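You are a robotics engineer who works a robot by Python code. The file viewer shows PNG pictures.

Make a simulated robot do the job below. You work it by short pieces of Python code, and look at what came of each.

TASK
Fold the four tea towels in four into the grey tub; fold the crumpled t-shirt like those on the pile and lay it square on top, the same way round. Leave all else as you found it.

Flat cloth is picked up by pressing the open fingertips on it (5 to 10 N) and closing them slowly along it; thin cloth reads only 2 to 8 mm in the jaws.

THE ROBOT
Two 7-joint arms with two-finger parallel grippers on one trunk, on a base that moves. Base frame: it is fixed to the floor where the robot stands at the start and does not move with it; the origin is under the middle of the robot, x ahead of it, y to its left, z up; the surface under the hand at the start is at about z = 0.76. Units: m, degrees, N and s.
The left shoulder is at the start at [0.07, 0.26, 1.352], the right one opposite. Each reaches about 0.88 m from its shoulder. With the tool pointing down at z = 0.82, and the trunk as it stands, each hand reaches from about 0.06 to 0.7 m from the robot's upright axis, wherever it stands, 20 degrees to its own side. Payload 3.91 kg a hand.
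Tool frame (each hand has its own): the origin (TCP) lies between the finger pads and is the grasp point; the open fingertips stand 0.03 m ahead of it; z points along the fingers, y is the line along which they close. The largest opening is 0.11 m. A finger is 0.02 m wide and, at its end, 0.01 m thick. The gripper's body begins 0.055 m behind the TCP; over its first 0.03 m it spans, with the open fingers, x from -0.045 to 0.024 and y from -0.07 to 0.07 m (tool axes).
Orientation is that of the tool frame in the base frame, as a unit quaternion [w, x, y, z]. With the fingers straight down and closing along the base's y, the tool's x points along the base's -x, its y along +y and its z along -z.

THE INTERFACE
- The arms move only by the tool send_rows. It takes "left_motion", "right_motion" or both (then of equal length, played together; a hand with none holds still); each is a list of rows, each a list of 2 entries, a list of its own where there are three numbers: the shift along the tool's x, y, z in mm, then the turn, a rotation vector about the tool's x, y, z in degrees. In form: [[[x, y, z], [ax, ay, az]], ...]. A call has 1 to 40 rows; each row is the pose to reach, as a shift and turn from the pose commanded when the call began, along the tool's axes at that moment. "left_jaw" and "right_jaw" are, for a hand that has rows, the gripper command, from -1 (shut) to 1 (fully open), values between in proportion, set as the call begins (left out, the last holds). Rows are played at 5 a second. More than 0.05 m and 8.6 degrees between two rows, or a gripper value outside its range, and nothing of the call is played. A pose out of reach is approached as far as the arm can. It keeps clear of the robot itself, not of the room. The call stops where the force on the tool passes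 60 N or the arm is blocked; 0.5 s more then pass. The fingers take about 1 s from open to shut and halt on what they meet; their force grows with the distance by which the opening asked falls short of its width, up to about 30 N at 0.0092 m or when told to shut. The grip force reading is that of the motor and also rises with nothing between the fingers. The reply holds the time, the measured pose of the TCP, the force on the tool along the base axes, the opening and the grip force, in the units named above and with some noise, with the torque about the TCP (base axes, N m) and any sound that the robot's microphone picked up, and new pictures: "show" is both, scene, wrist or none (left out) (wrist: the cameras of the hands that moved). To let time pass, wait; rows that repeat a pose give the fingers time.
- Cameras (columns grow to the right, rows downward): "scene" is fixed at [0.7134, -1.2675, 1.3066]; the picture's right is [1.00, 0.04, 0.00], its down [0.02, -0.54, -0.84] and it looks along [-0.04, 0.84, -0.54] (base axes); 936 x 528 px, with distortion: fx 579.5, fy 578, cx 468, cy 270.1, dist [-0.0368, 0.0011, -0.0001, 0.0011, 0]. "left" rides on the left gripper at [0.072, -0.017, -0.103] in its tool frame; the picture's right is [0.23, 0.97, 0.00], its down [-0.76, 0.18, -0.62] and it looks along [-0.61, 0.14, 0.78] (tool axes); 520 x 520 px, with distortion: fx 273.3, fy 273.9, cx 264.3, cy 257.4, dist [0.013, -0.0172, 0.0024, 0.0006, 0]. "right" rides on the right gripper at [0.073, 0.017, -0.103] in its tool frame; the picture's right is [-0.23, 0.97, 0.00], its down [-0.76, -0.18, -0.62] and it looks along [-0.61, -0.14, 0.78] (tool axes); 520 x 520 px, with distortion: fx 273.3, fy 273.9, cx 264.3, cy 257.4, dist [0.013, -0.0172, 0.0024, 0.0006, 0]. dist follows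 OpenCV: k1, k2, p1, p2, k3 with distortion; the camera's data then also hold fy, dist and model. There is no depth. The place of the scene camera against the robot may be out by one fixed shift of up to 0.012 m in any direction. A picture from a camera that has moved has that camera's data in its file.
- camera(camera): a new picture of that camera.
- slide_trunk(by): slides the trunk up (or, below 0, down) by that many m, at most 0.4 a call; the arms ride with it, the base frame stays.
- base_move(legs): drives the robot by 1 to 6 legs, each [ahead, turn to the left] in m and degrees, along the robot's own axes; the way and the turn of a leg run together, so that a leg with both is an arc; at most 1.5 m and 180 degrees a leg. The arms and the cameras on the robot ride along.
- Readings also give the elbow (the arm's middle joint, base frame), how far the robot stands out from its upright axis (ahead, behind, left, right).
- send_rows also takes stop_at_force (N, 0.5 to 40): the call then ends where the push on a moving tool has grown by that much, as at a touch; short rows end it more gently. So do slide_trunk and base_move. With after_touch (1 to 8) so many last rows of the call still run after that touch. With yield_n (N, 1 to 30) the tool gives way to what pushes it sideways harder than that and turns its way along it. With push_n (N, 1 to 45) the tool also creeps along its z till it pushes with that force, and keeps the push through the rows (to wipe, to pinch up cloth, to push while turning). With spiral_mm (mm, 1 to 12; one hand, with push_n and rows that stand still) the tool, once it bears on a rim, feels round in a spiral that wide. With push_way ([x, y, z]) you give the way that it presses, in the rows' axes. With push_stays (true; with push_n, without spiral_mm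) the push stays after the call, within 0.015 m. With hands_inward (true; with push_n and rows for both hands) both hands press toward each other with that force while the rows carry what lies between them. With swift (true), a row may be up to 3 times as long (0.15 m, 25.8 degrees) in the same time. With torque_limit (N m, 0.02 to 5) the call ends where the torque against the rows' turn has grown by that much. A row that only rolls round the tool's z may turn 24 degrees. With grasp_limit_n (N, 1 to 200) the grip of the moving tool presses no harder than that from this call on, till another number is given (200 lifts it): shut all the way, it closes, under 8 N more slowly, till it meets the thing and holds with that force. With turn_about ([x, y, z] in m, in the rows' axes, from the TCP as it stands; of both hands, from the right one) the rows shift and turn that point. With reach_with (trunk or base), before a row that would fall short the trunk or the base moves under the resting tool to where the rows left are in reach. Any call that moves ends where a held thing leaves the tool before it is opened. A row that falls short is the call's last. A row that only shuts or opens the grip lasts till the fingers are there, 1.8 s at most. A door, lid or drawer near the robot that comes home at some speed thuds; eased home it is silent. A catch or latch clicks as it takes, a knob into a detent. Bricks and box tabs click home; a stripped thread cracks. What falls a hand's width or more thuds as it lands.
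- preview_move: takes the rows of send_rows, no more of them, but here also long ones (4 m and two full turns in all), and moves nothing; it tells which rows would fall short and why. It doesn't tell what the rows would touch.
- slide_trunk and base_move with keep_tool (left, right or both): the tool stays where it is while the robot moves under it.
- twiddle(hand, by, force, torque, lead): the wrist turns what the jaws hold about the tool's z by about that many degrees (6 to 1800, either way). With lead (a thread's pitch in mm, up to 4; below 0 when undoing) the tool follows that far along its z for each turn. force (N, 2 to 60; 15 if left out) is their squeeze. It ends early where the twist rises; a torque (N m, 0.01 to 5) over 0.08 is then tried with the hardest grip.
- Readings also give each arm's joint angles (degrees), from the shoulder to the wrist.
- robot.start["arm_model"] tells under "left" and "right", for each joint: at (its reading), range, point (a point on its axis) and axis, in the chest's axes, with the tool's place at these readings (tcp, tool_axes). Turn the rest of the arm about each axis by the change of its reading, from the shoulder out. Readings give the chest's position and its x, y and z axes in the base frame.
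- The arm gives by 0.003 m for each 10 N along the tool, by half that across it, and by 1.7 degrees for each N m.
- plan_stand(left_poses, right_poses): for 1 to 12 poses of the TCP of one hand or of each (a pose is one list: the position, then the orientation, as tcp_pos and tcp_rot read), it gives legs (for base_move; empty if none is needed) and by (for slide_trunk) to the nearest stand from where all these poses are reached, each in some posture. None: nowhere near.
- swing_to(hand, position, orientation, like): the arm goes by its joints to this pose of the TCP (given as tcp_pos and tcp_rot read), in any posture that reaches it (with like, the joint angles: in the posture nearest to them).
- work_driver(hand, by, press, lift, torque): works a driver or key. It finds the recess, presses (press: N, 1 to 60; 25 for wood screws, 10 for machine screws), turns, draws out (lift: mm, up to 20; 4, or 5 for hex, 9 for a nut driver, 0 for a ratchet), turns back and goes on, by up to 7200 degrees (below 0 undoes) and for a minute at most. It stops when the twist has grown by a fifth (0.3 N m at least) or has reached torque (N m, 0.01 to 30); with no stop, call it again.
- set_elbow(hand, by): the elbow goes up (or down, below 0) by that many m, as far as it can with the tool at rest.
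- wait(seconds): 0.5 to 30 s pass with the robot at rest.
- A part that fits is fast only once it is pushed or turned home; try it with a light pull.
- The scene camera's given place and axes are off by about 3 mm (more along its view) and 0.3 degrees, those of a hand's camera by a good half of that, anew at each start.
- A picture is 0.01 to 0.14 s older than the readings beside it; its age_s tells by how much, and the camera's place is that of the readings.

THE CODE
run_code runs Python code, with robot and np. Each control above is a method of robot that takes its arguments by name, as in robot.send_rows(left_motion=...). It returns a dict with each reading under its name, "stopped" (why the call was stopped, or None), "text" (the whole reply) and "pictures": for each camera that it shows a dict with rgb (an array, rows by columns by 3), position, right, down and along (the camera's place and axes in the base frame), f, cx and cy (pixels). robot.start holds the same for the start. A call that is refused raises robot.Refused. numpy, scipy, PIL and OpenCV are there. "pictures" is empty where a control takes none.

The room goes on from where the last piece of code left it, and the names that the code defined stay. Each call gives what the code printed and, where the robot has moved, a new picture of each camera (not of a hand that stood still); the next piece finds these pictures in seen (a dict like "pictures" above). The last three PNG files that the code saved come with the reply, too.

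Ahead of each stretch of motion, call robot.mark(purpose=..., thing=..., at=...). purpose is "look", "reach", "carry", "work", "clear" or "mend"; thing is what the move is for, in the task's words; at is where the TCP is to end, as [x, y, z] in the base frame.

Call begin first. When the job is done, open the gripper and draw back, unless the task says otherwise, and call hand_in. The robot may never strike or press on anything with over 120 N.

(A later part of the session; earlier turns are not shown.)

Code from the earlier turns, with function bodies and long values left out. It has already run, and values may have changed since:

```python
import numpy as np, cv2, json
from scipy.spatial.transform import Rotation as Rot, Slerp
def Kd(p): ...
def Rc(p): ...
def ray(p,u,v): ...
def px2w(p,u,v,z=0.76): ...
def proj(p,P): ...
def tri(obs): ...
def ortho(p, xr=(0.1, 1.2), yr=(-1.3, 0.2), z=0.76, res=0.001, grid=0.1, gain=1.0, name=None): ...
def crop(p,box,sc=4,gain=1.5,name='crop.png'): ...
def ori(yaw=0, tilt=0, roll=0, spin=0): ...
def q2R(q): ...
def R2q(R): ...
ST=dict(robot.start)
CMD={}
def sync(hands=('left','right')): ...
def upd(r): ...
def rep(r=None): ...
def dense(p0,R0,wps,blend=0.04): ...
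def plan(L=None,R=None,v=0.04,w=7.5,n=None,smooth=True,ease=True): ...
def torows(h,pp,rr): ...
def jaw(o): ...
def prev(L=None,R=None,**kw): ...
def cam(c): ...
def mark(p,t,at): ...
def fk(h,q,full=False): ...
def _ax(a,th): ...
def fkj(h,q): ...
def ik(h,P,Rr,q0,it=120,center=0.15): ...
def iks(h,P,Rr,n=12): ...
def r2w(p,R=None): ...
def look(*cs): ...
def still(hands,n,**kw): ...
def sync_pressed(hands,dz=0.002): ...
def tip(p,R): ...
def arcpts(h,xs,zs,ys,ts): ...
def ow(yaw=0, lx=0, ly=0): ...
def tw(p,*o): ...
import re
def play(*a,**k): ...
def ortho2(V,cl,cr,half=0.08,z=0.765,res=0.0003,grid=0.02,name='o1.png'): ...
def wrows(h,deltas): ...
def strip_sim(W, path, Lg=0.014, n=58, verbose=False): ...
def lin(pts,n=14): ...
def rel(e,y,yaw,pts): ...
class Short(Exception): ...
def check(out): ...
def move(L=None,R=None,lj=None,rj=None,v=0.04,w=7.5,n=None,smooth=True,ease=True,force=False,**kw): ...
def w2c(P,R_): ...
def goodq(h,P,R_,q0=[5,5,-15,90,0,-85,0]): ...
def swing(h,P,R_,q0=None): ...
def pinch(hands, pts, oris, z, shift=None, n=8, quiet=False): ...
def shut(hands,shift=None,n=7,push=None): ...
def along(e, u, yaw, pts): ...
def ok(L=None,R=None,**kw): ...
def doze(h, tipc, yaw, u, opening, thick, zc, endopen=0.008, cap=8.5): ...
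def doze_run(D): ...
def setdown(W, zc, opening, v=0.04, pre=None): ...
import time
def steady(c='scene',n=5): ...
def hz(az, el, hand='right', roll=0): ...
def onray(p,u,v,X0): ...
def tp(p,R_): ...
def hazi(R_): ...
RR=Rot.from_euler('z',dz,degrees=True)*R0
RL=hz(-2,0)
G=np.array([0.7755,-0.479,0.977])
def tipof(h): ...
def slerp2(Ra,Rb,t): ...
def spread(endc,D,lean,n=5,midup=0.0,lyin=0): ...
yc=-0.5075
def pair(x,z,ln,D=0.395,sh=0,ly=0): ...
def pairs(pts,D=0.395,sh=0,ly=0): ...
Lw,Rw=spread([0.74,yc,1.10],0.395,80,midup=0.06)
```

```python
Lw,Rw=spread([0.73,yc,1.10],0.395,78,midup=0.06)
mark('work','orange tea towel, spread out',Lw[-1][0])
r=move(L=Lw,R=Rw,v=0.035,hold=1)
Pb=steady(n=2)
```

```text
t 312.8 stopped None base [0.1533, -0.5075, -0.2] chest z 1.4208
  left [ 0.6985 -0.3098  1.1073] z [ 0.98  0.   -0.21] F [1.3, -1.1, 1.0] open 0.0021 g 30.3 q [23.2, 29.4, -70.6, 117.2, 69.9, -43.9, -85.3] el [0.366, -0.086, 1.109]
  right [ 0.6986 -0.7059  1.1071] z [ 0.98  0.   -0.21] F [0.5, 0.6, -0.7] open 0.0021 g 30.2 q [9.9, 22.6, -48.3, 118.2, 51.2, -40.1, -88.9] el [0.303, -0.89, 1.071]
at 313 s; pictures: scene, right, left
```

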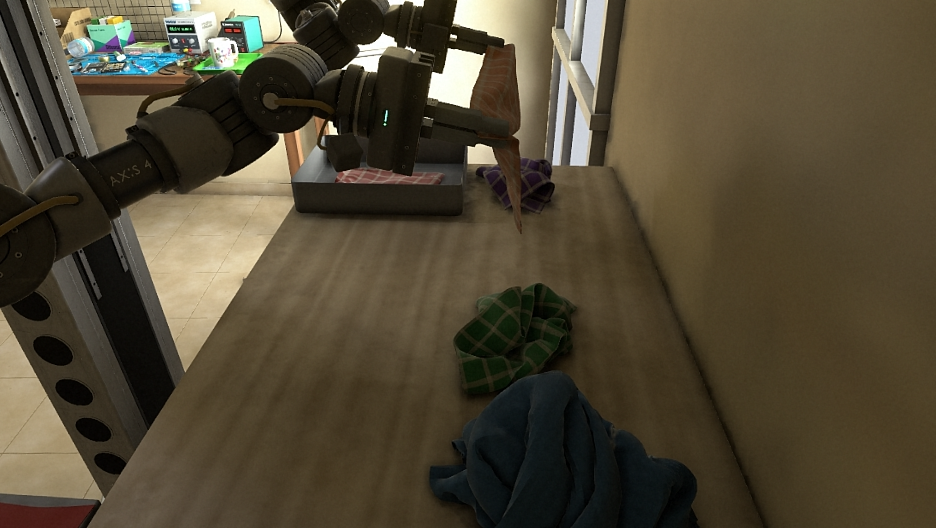

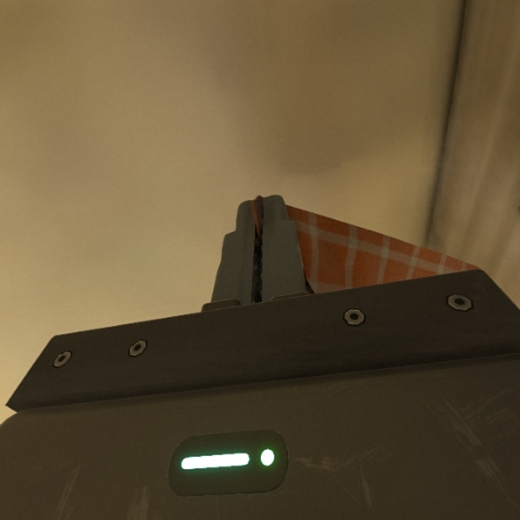

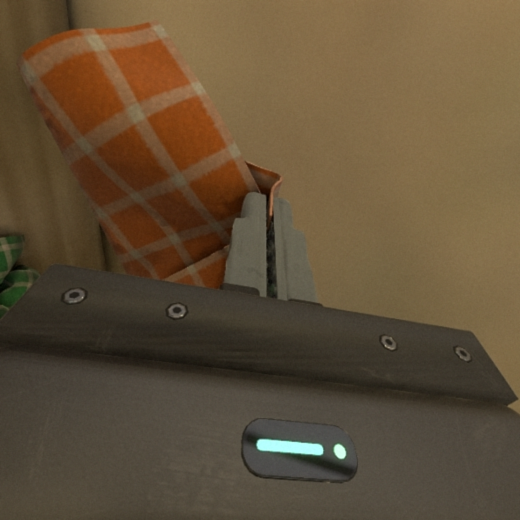

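```python
Pb=steady();Pl=steady('left',3);Pr=steady('right',3)
crop(Pb,(430,20,560,250),sc=5,gain=2.0,name='a.png');crop(Pl,(0,0,320,320),sc=3,gain=1.5,name='b.png');crop(Pr,(220,160,520,330),sc=4,gain=1.8,name='c.png')
```

```text
at 313 s; pictures: a.png, b.png, c.png
```

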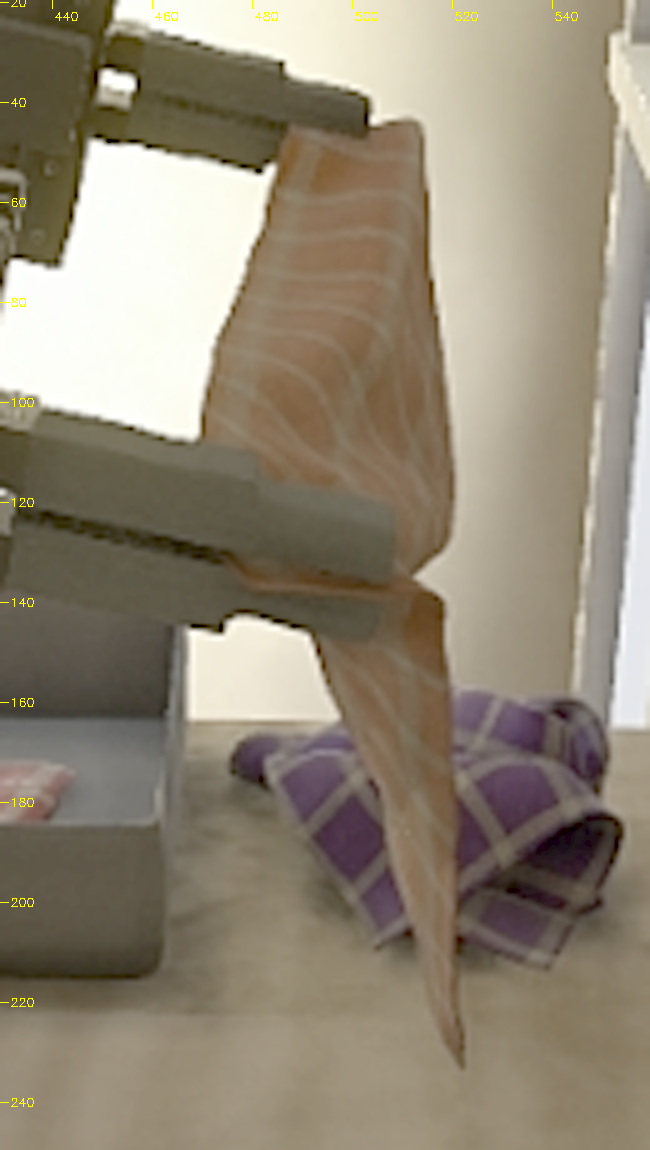

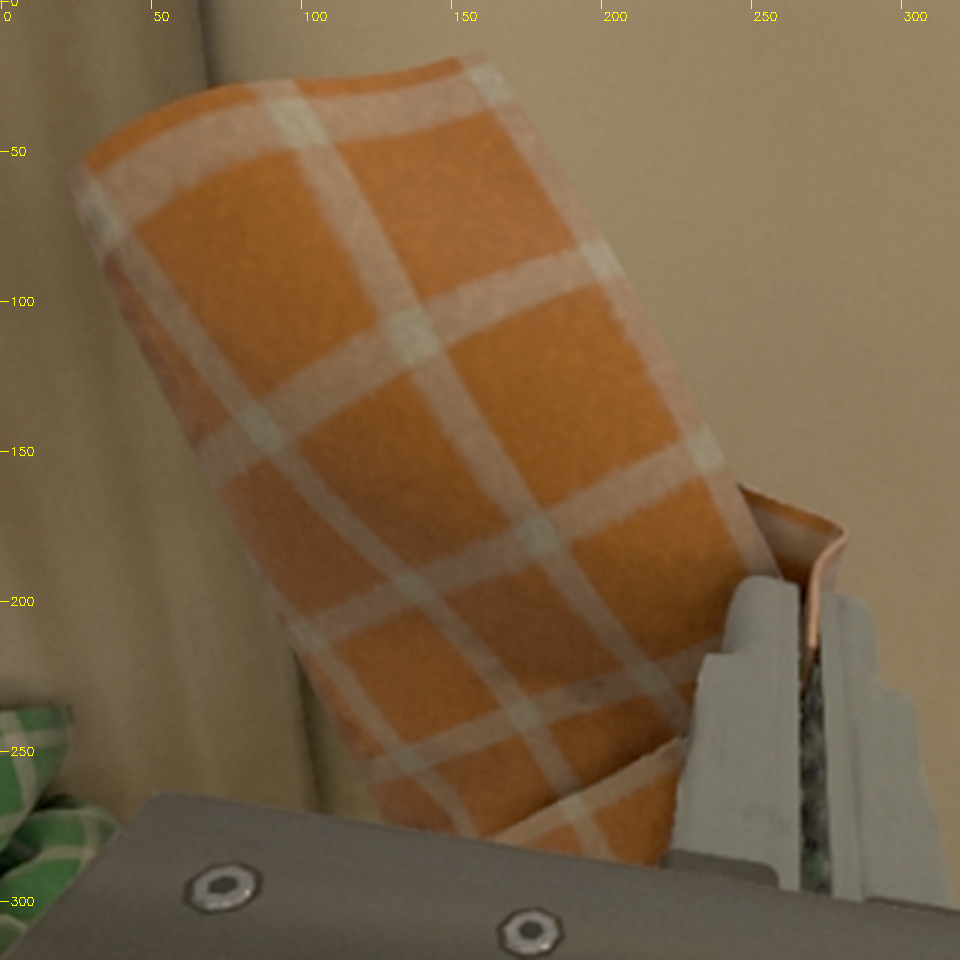

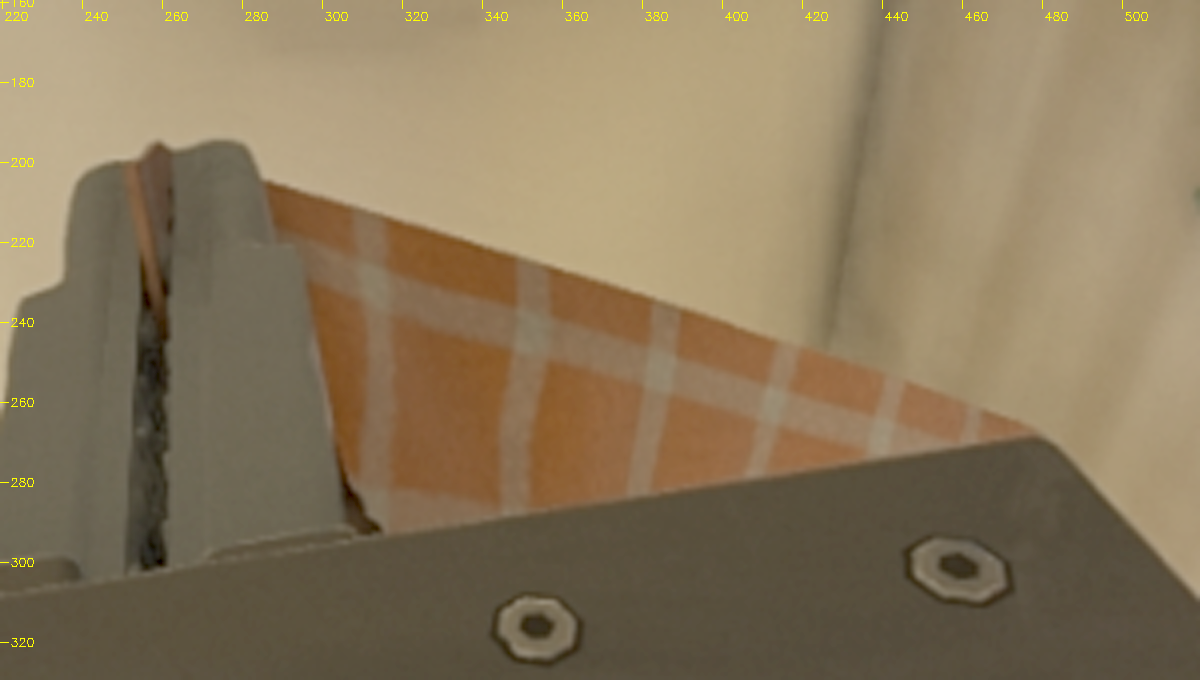

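```python
mark('carry','orange tea towel to the table edge',[0.46,-0.31,1.11])
r=upd(robot.base_move(legs=[[-0.24,0]]));sync();rep(r)
L2,R2=pairs([(0.42,1.07,42)])
print(ok(L=L2,R=R2))
r=move(L=L2,R=R2,hold=1)
Pb=steady(n=3)
crop(Pb,(200,20,420,380),sc=3,gain=2.0,name='a.png')
```

```text
t 315.3 stopped None base [-0.0891, -0.5043, 0.1] chest z 1.4208
  left [ 0.4607 -0.3104  1.1062] z [ 0.98  0.   -0.21] F [1.2, -0.8, 0.8] open 0.0021 g 30.3 q [23.2, 29.4, -70.6, 117.2, 69.9, -43.9, -85.2] el [0.126, -0.087, 1.109]
  right [ 0.4608 -0.7065  1.1061] z [ 0.98  0.   -0.21] F [0.6, 0.4, -0.9] open 0.0021 g 30.5 q [9.9, 22.6, -48.3, 118.2, 51.3, -40.1, -88.9] el [0.063, -0.891, 1.071]
(False, "left hand would fall short: row 5, 6, 7 (row 5: the arm would meet the robot's body; short by 0.008 m and 4.0 degrees; another posture of the arm reaches the last pose; with reach_with the robot looks for a place from which the rows are in reach)\nright hand would fall short: row 5, 6, 7 (row 5: the arm would meet the robot's body; short by 0.007 m and 4.0 degrees; another posture of the arm reaches the last pose; with reach_with the robot looks for a place from which the rows are in reach)")
Traceback (most recent call last):
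  File "code128", line 5, in <module>
    r=move(L=L2,R=R2,hold=1)
  File "code49", line 13, in move
    if 'every row is in reach' not in t: raise Short(t)
                                         ^^^^^^^^^^^^^^
Short: left hand would fall short: row 5, 6, 7 (row 5: the arm would meet the robot's body; short by 0.008 m and 4.0 degrees; another posture of the arm reaches the last pose; with reach_with the robot looks for a place from which the rows are in reach)
right hand would fall short: row 5, 6, 7 (row 5: the arm would meet the robot's body; short by 0.007 m and 4.0 degrees; another posture of the arm reaches the last pose; with reach_with the robot looks for a place from which the rows are in reach)
at 315 s; pictures: scene, right, left
```

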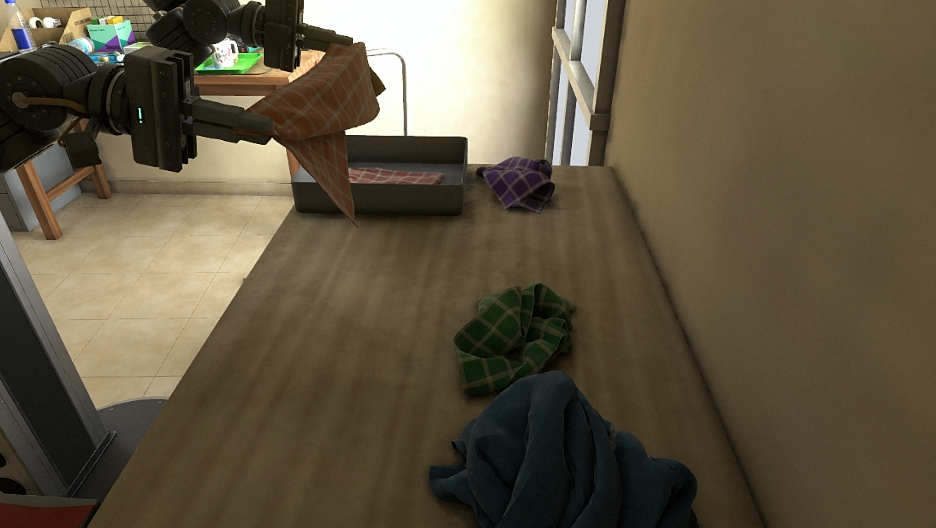

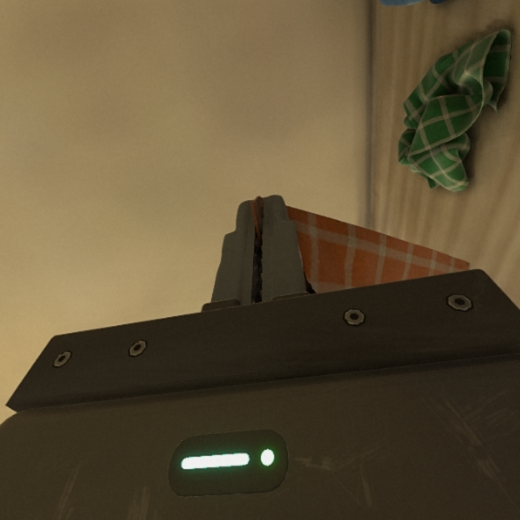

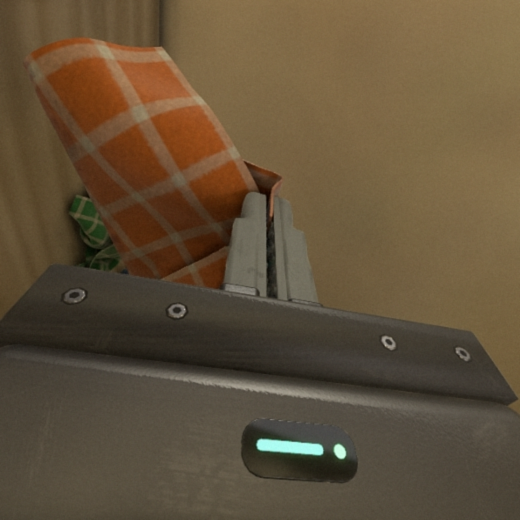

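```python
def turnpair(La,Ra,n=5,midup=0.0):
    a,b=tipof('left'),tipof('right');a1,b1=La[0]+La[1].apply([0,0,0.03]),Ra[0]+Ra[1].apply([0,0,0.03])
    c0=(a+b)/2;c1=(a1+b1)/2;v0=a-b;D0=np.linalg.norm(v0);v0/=D0;v1=a1-b1;D1=np.linalg.norm(v1);v1/=D1
    ax=np.cross(v0,v1);ang=np.arctan2(np.linalg.norm(ax),v0@v1);ax/=np.linalg.norm(ax);Lw=[];Rw=[]
    for k in range(1,n+1):
        t=k/n;c=c0+(c1-c0)*t+[0,0,midup*np.sin(np.pi*t)];v=Rot.from_rotvec(ax*ang*t).apply(v0);dd=D0+(D1-D0)*t-0.02*np.sin(np.pi*t)
        Lw.append(tp(c+v*dd/2,slerp2(CMD['left'][1],La[1],t)));Rw.append(tp(c-v*dd/2,slerp2(CMD['right'][1],Ra[1],t)))
    return Lw,Rw
sh=np.array([-0.24,0,0])
Lw,Rw=turnpair(tp(G+sh+[-0.002,-0.004,0],RL),tp(np.array([0.81,-0.47,1.38])+sh,RR),midup=0.03)
print(ok(L=Lw,R=Rw))
mark('mend','orange tea towel, far edge caught in the left jaws',Lw[-1][0])
r=move(L=Lw,R=Rw,quiet=True)
r=still(('left',),2,left_jaw=jaw(0.022));rep(r)
time.sleep(1.5)
Pb=steady();Pl=steady('left',3)
crop(Pb,(300,60,460,240),sc=5,gain=2.0,name='a.png');crop(Pl,(160,80,400,320),sc=4,gain=2.0,name='b.png')
```

```text
(True, 'every row is in reach')
t 322.9 stopped None base [-0.0891, -0.5043, 0.1] chest z 1.4213
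  left [ 0.5013 -0.4818  0.9782] z [ 1.   -0.04 -0.  ] F [1.6, -0.7, 1.4] open 0.022 g 0.0 q [16.9, -3.6, -59.7, 62.7, 54.6, -1.9, 19.9] el [0.105, -0.297, 1.066]
  right [ 0.5389 -0.4714  1.3711] z [0.94 0.03 0.35] F [0.4, 0.1, -1.0] open 0.0021 g 30.4 q [41.9, -9.8, -61.2, 95.3, 65.0, -23.9, -164.4] el [0.238, -0.676, 1.157]
at 325 s; pictures: scene, right, left, a.png, b.png
```

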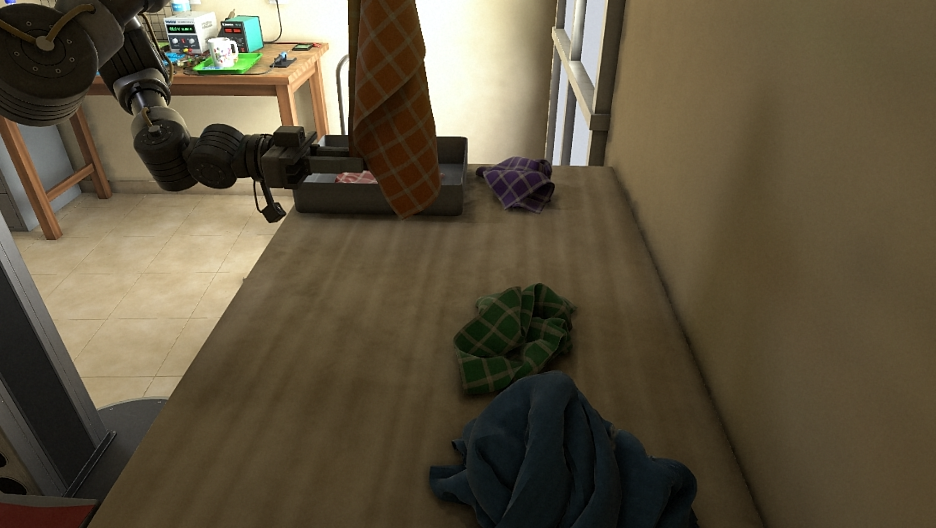

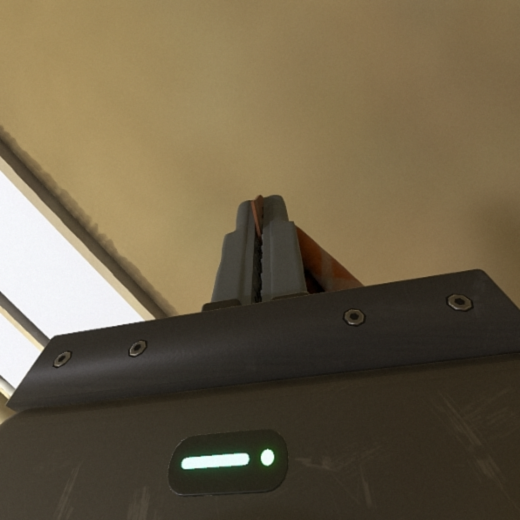

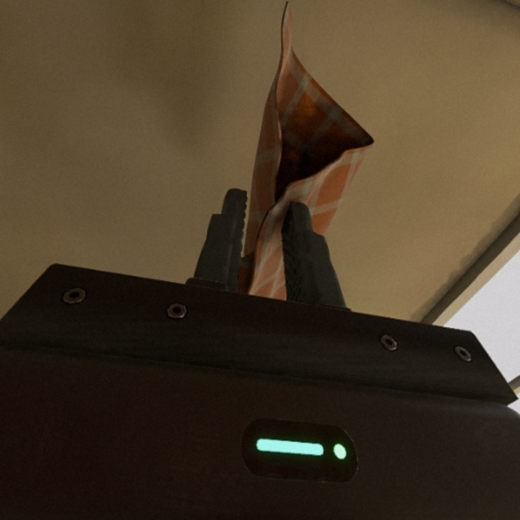

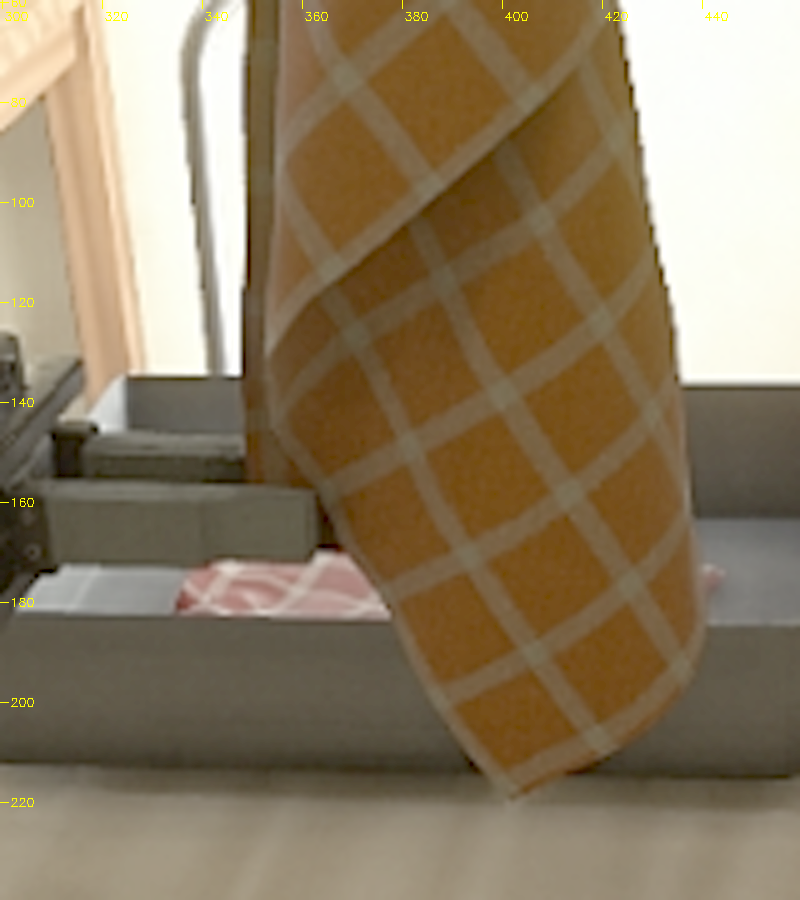

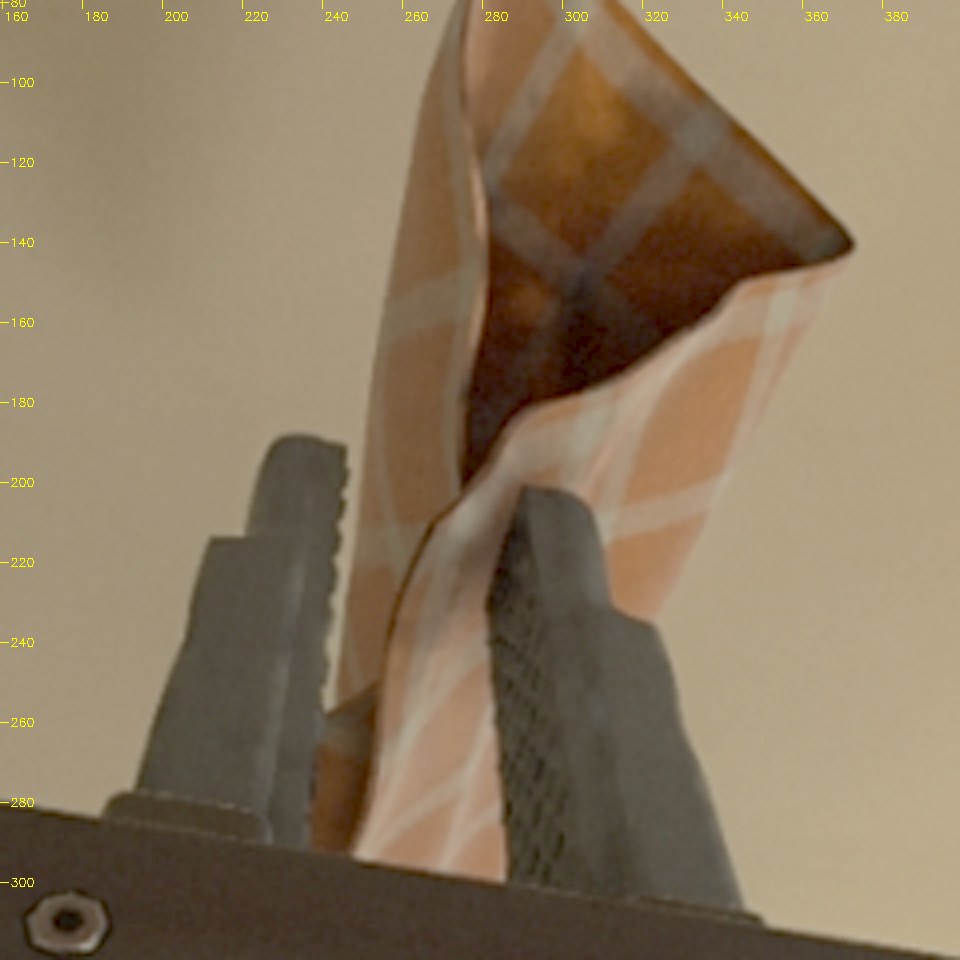

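```python
G2=tipof('left')+[-0.003,0.001,-0.004];RL2=hz(-2,20)
mark('mend','orange tea towel, corner gripped anew',tip(G2,RL2))
r=move(L=[tp(G2,RL2)],quiet=True,hold=1)
Pb=steady();Pl=steady('left',3)
crop(Pb,(300,100,420,220),sc=7,gain=2.0,name='a.png');crop(Pl,(160,80,400,320),sc=4,gain=2.0,name='b.png')
```

```text
Traceback (most recent call last):
  File "code130", line 3, in <module>
    r=move(L=[tp(G2,RL2)],quiet=True,hold=1)
  File "code49", line 13, in move
    if 'every row is in reach' not in t: raise Short(t)
                                         ^^^^^^^^^^^^^^
Short: left hand would fall short: row 4, 5 (row 4: the arm would meet the robot's body; short by 0.003 m and 4.0 degrees; the last pose is in reach with the trunk moved by -0.1 m; with reach_with the robot looks for a place from which the rows are in reach)
at 325 s; pictures: scene
```

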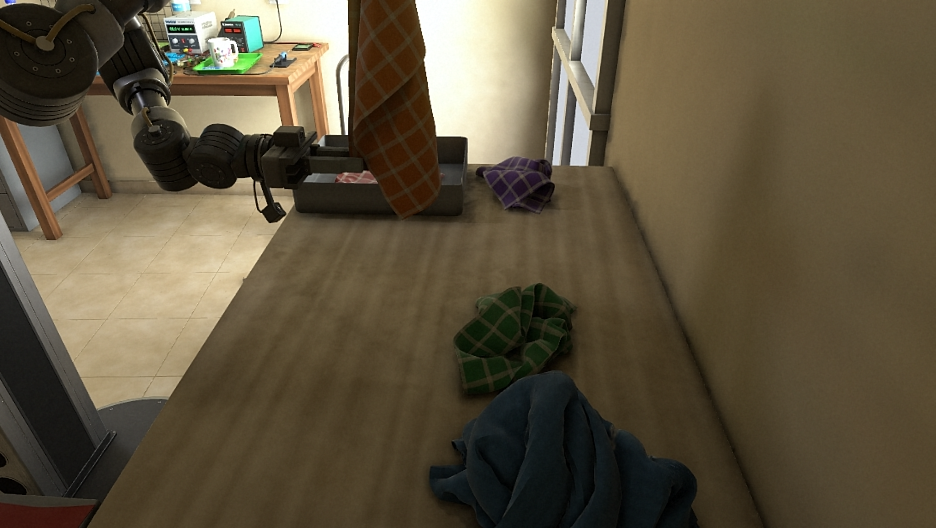

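```python
G2=tipof('left')+[-0.004,0.001,-0.004]
for az,el in ((-8,20),(-8,16),(-5,12),(-12,20)):
    if ok(L=[tp(G2,hz(az,el))])[0]: RL2=hz(az,el);print(az,el);break
r=move(L=[tp(G2,RL2)],quiet=True,hold=1)
Pb=steady();Pl=steady('left',3)
crop(Pb,(300,100,420,220),sc=7,gain=2.0,name='a.png');crop(Pl,(160,80,400,320),sc=4,gain=2.0,name='b.png')
```

```text
-5 12
at 328 s; pictures: scene, left, a.png, b.png
```

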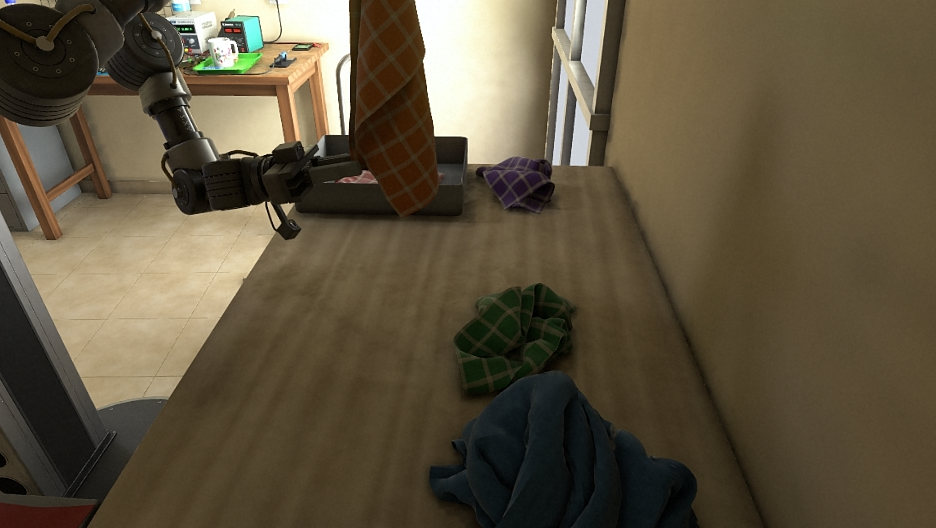

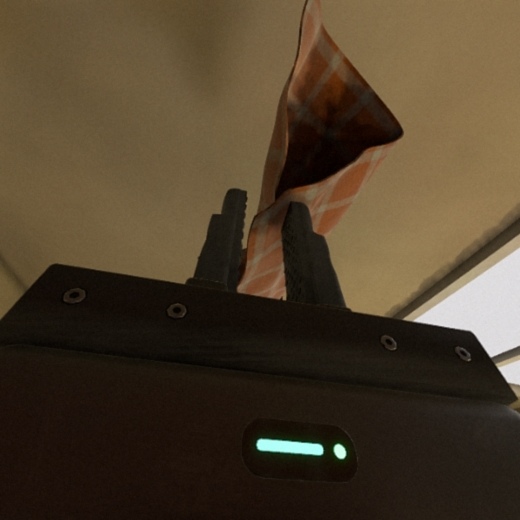

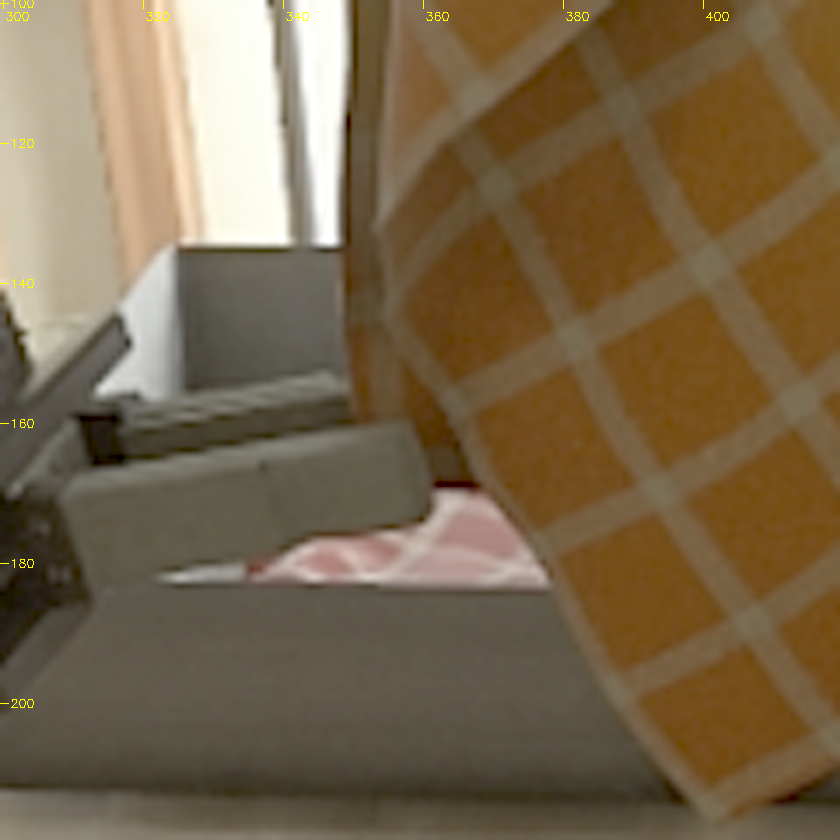

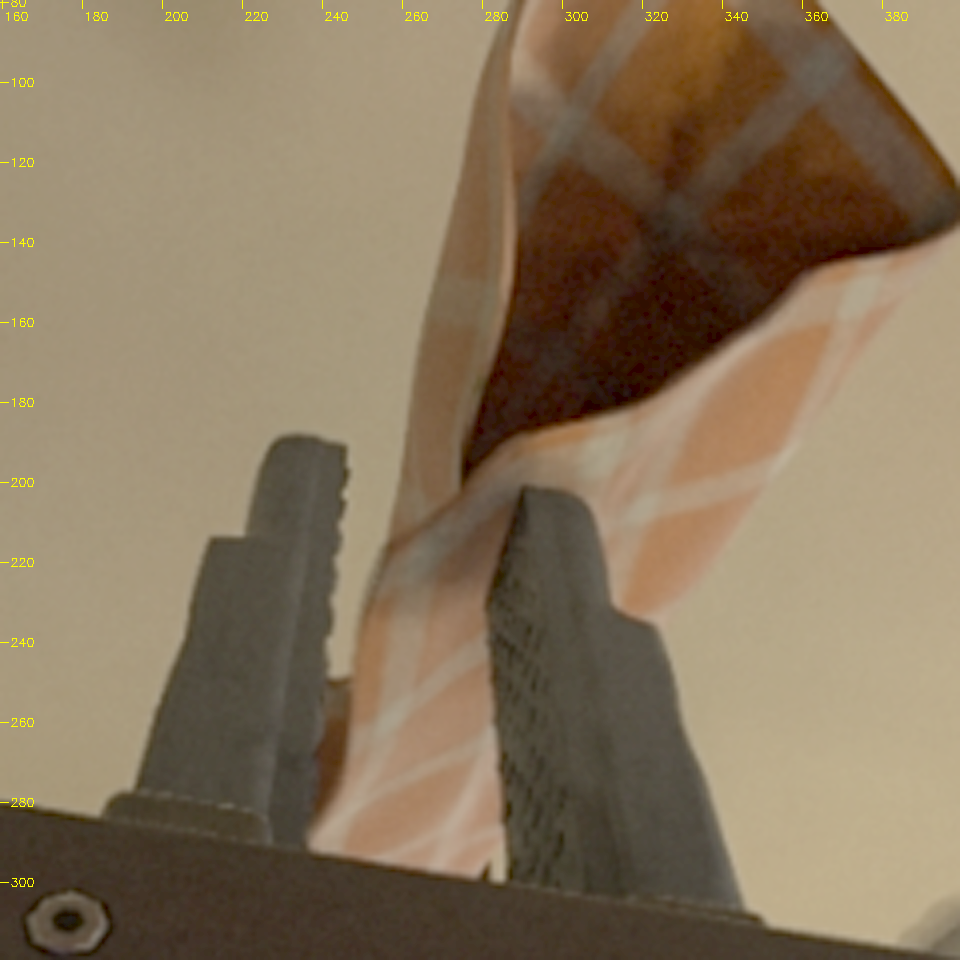

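```python
r=still(('left',),3,left_jaw=-1);print(r['left_opening'],r['left_grasp_force'],np.linalg.norm(tipof('left')-tipof('right')))
assert r['left_opening']>0.001
Lw,Rw=spread([0.46,yc,1.09],0.40,76,midup=0.05)
o,t=ok(L=Lw,R=Rw);print(t)
if not o: Lw,Rw=spread([0.49,yc,1.10],0.40,78,midup=0.06)
mark('work','orange tea towel, spread out',Lw[-1][0])
r=move(L=Lw,R=Rw,v=0.035,hold=1)
Pb=steady(n=2)
```

```text
0.0021 29.6 0.4091860823635132
every row is in reach
t 333.4 stopped None base [-0.0891, -0.5043, 0.1] chest z 1.4202
  left [ 0.4283 -0.308   1.0987] z [ 0.97 -0.   -0.24] F [1.4, -1.1, 1.1] open 0.0021 g 30.0 q [16.2, 28.5, -65.9, 121.6, 69.7, -42.3, -90.9] el [0.089, -0.091, 1.091]
  right [ 0.4285 -0.7078  1.0985] z [ 0.97  0.   -0.24] F [0.3, 0.8, -0.6] open 0.0021 g 29.8 q [5.7, 22.1, -48.1, 122.4, 54.2, -40.7, -94.0] el [0.037, -0.888, 1.065]
at 334 s; pictures: scene, right, left
```

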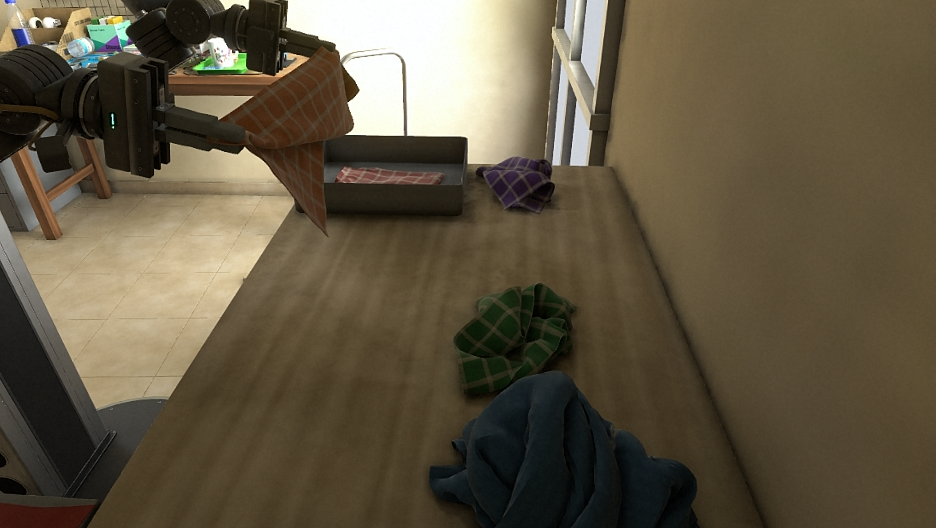

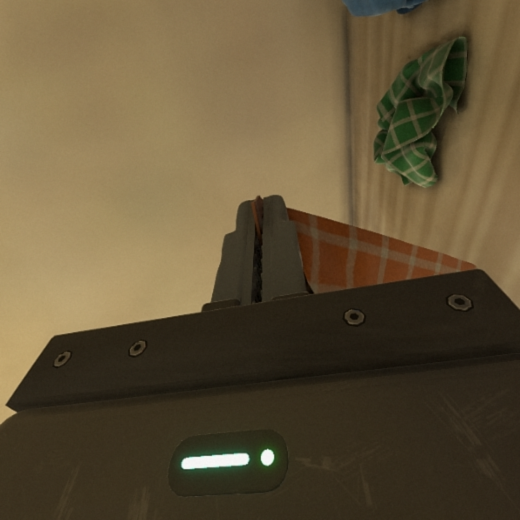

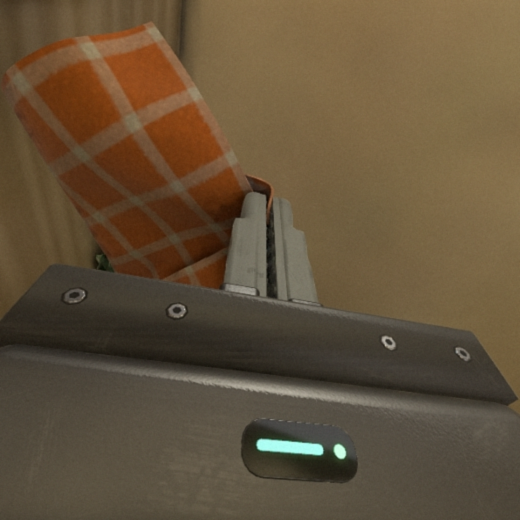

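```python
yc=-0.55
for pts in ([(0.28,1.05,60),(0.255,0.97,42),(0.255,0.90,10)],[(0.28,1.05,62),(0.255,0.97,45),(0.255,0.90,20)],[(0.28,1.05,70),(0.255,0.97,50),(0.255,0.90,30)]):
    L2,R2=pairs(pts,D=0.40,ly=8);o,t=ok(L=L2,R=R2);print(pts,t[:200])
    if o: break
mark('work','orange tea towel, hung before the table edge',L2[-1][0])
r=move(L=L2,R=R2,hold=1)
Pb=steady(n=3)
crop(Pb,(60,100,360,460),sc=3,gain=2.0,name='a.png')
```

```text
[(0.28, 1.05, 60), (0.255, 0.97, 42), (0.255, 0.9, 10)] left hand would fall short: row 10, 11, 12, 13 (row 10: the arm would meet the robot's body; short by 0.007 m and 3.0 degrees; another posture of the arm reaches the last pose; with reach_with the rob
[(0.28, 1.05, 62), (0.255, 0.97, 45), (0.255, 0.9, 20)] every row is in reach
t 337.4 stopped None base [-0.0891, -0.5043, 0.1] chest z 1.4213
  left [ 0.243  -0.346   0.9283] z [ 0.34 -0.14 -0.93] F [0.4, -0.2, 0.3] open 0.0021 g 29.5 q [-5.5, 16.5, -49.8, 123.2, 70.3, -85.1, -108.5] el [-0.035, -0.162, 1.052]
  right [ 0.2434 -0.7541  0.9288] z [ 0.34  0.14 -0.93] F [0.2, 0.8, -0.5] open 0.0021 g 30.0 q [33.2, 52.8, -80.9, 125.5, -43.3, -58.5, 37.3] el [0.123, -1.05, 1.212]
at 338 s; pictures: scene, right, left, a.png
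```

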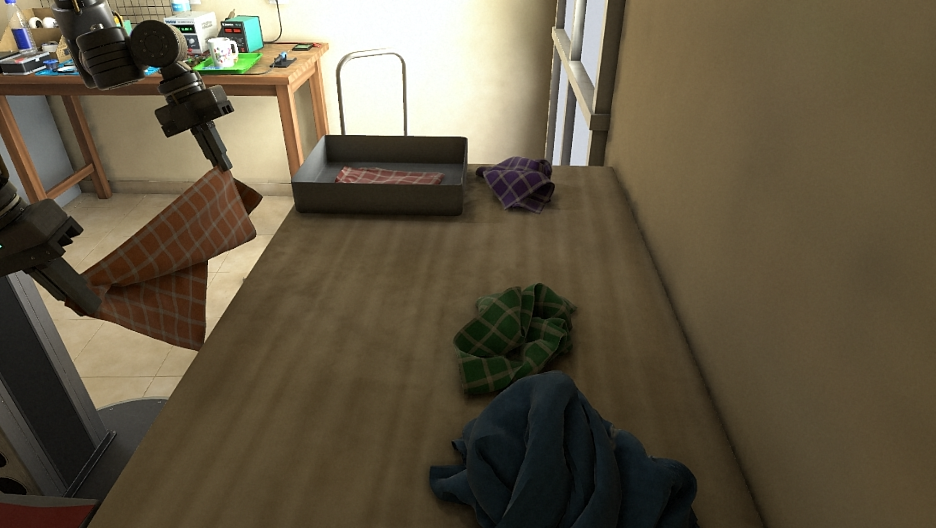

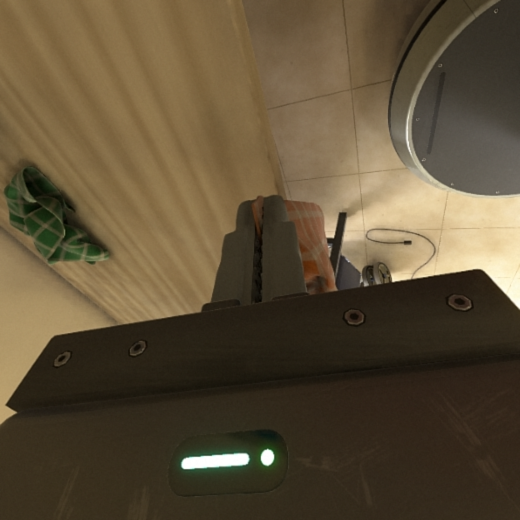

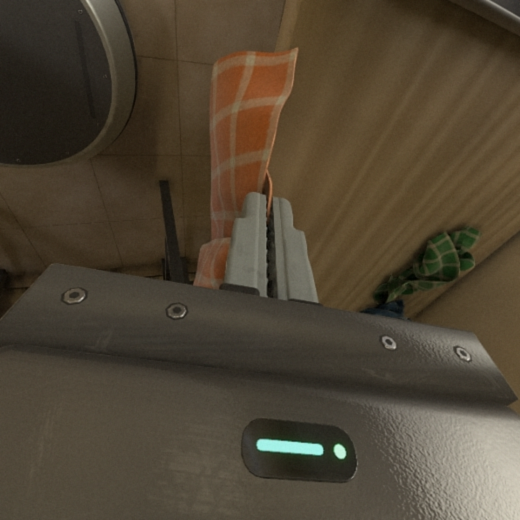

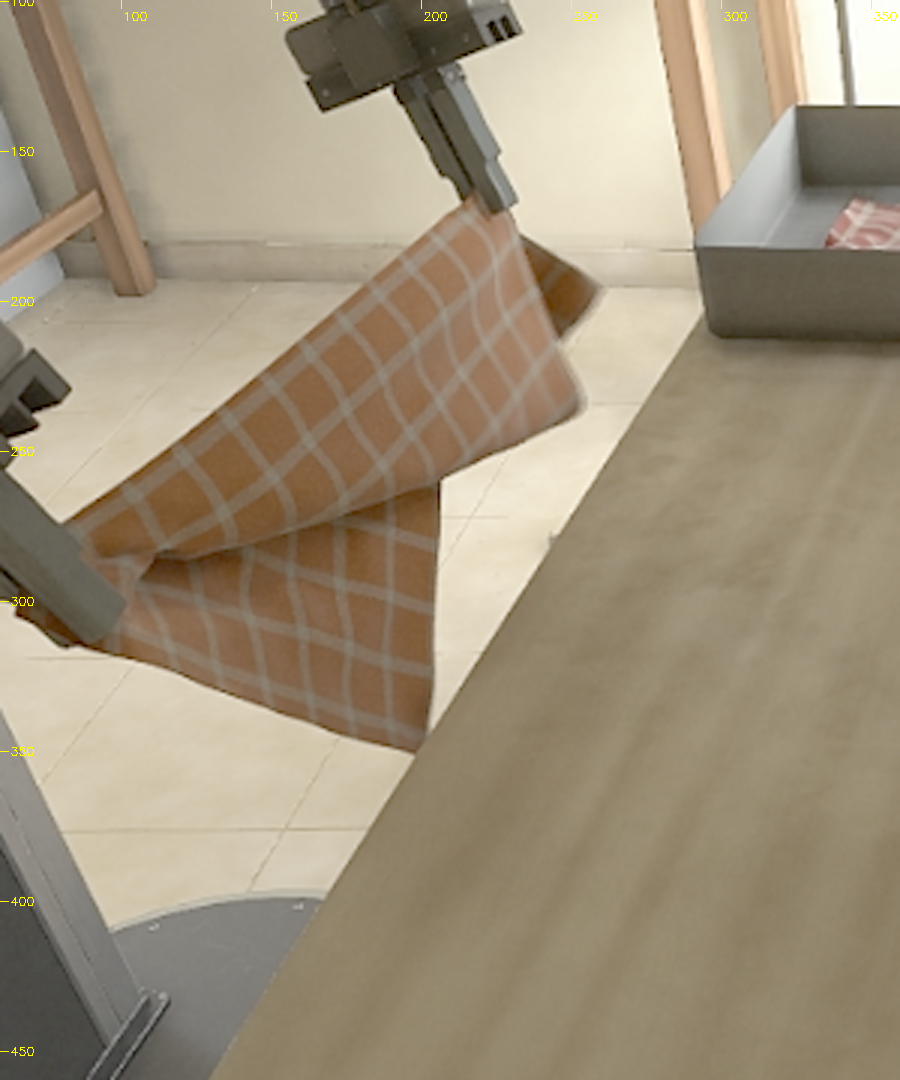

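```python
yc=-0.585
pts=[(0.33,0.905,20),(0.45,0.885,15),(0.555,0.83,8),(0.605,0.778,0)]
for last in (0,8,15):
    pts[-1]=(0.605,0.778,last);pts[-2]=(0.555,0.83,max(last,8))
    L2,R2=pairs(pts,D=0.402,ly=8);o,t=ok(L=L2,R=R2);print(last,t[:200])
    if o: break
mark('mend','orange tea towel, laid on the table',L2[-1][0])
r=move(L=L2,R=R2,v=0.03)
r=still(('left',),2,left_jaw=jaw(0.04))
r=move(L=[tw([0.615,-0.375,0.80],-90,last,-8),tw([0.57,-0.33,0.87],-90,15,0)])
Pb=steady(n=3);Pl=steady('left',3)
ortho(Pb,xr=(0.28,0.72),yr=(-0.85,-0.2),z=0.763,res=0.0006,grid=0.05,gain=1.8,name='a.png');
```

```text
0 left hand would fall short: row 10, 11, 12 (row 10: the arm is stretched; short by 0.01 m and 1.0 degrees; the last pose is in reach with the trunk moved by -0.15 m; with reach_with the robot looks fo
8 left hand would fall short: row 11, 12 (row 11: the arm is stretched; short by 0.032 m and 0.0 degrees; the last pose is in reach with the trunk moved by -0.2 m; with reach_with the robot looks for a 
15 left hand would fall short: row 11, 12 (row 11: the arm is stretched; short by 0.014 m and 0.0 degrees; the last pose is in reach with the trunk moved by -0.15 m; with reach_with the robot looks for a
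Traceback (most recent call last):
  File "code134", line 8, in <module>
    r=move(L=L2,R=R2,v=0.03)
  File "code49", line 13, in move
    if 'every row is in reach' not in t: raise Short(t)
                                         ^^^^^^^^^^^^^^
Short: left hand would fall short: row 14, 15 (row 14: the arm is stretched; short by 0.017 m and 0.0 degrees; the last pose is in reach with the trunk moved by -0.15 m; with reach_with the robot looks for a place from which the rows are in reach)
right hand would fall short: row 14, 15 (row 14: the arm is stretched; short by 0.018 m and 0.0 degrees; the last pose is in reach with the trunk moved by -0.15 m; with reach_with the robot looks for a place from which the rows are in reach)
at 339 s; pictures: scene
```

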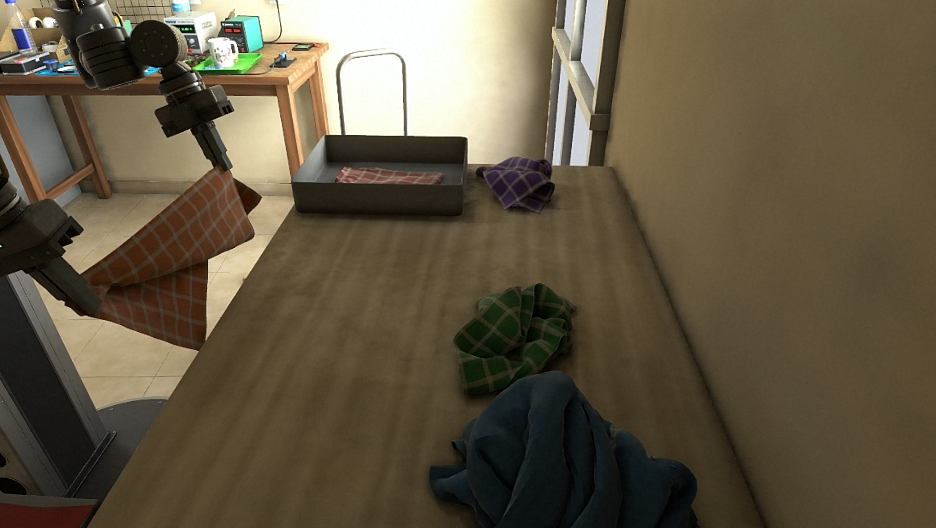

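```python
mark('mend','orange tea towel, laid on the table',[0.605,-0.385,0.808])
r=upd(robot.base_move(legs=[[0.13,0]]));sync();print(ST['robot x, y, heading'],tipof('left'),tipof('right'))
pts=[(0.46,0.885,15),(0.555,0.83,8),(0.605,0.778,0)]
for last in (0,8,15):
    pts[-1]=(0.605,0.778,last);pts[-2]=(0.555,0.83,max(last,8))
    L2,R2=pairs(pts,D=0.402,ly=8);o,t=ok(L=L2,R=R2);print(last,t[:200])
    if o: break
r=move(L=L2,R=R2,v=0.03)
r=still(('left',),2,left_jaw=jaw(0.04))
r=move(L=[tw([0.615,-0.375,0.80],-90,last,-8),tw([0.57,-0.33,0.87],-90,15,0)])
Pb=steady(n=3);Pl=steady('left',3)
ortho(Pb,xr=(0.28,0.72),yr=(-0.85,-0.2),z=0.763,res=0.0006,grid=0.05,gain=1.8,name='a.png');
```

```text
[0.0412, -0.505, -0.1] [ 0.38300867 -0.3502418   0.90028142] [ 0.38275465 -0.75014004  0.90071565]
0 every row is in reach
t 345.0 stopped None base [0.041, -0.505, -0.1] chest z 1.4213
  left [ 0.604  -0.3801  0.8092] z [ 0.   -0.14 -0.99] F [-0.2, 0.0, 0.2] open 0.0021 g 29.8 q [29.0, -9.2, -0.9, 44.8, -2.4, -73.3, -82.4] el [0.317, -0.308, 1.11]
  right [ 0.6038 -0.7895  0.8092] z [ 0.    0.14 -0.99] F [0.1, 0.5, 0.0] open 0.0021 g 30.0 q [53.5, 16.9, -83.0, 28.4, -55.7, -3.9, 5.6] el [0.409, -0.848, 1.204]
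t 347.4 stopped None base [0.0411, -0.505, -0.1] chest z 1.4213
  left [ 0.5604 -0.33    0.9004] z [ 0.26 -0.   -0.96] F [0.0, 0.2, 0.2] open 0.0401 g 0.2 q [11.2, 0.8, -15.3, 90.2, 1.1, -86.1, -75.8] el [0.212, -0.25, 1.056]
  right [ 0.6034 -0.79    0.8094] z [ 0.01  0.14 -0.99] F [0.1, 0.1, 0.1] open 0.0021 g 29.8 q [53.5, 17.0, -83.0, 28.6, -55.7, -4.0, 5.7] el [0.409, -0.848, 1.204]
at 348 s; pictures: scene, right, left, a.png
```

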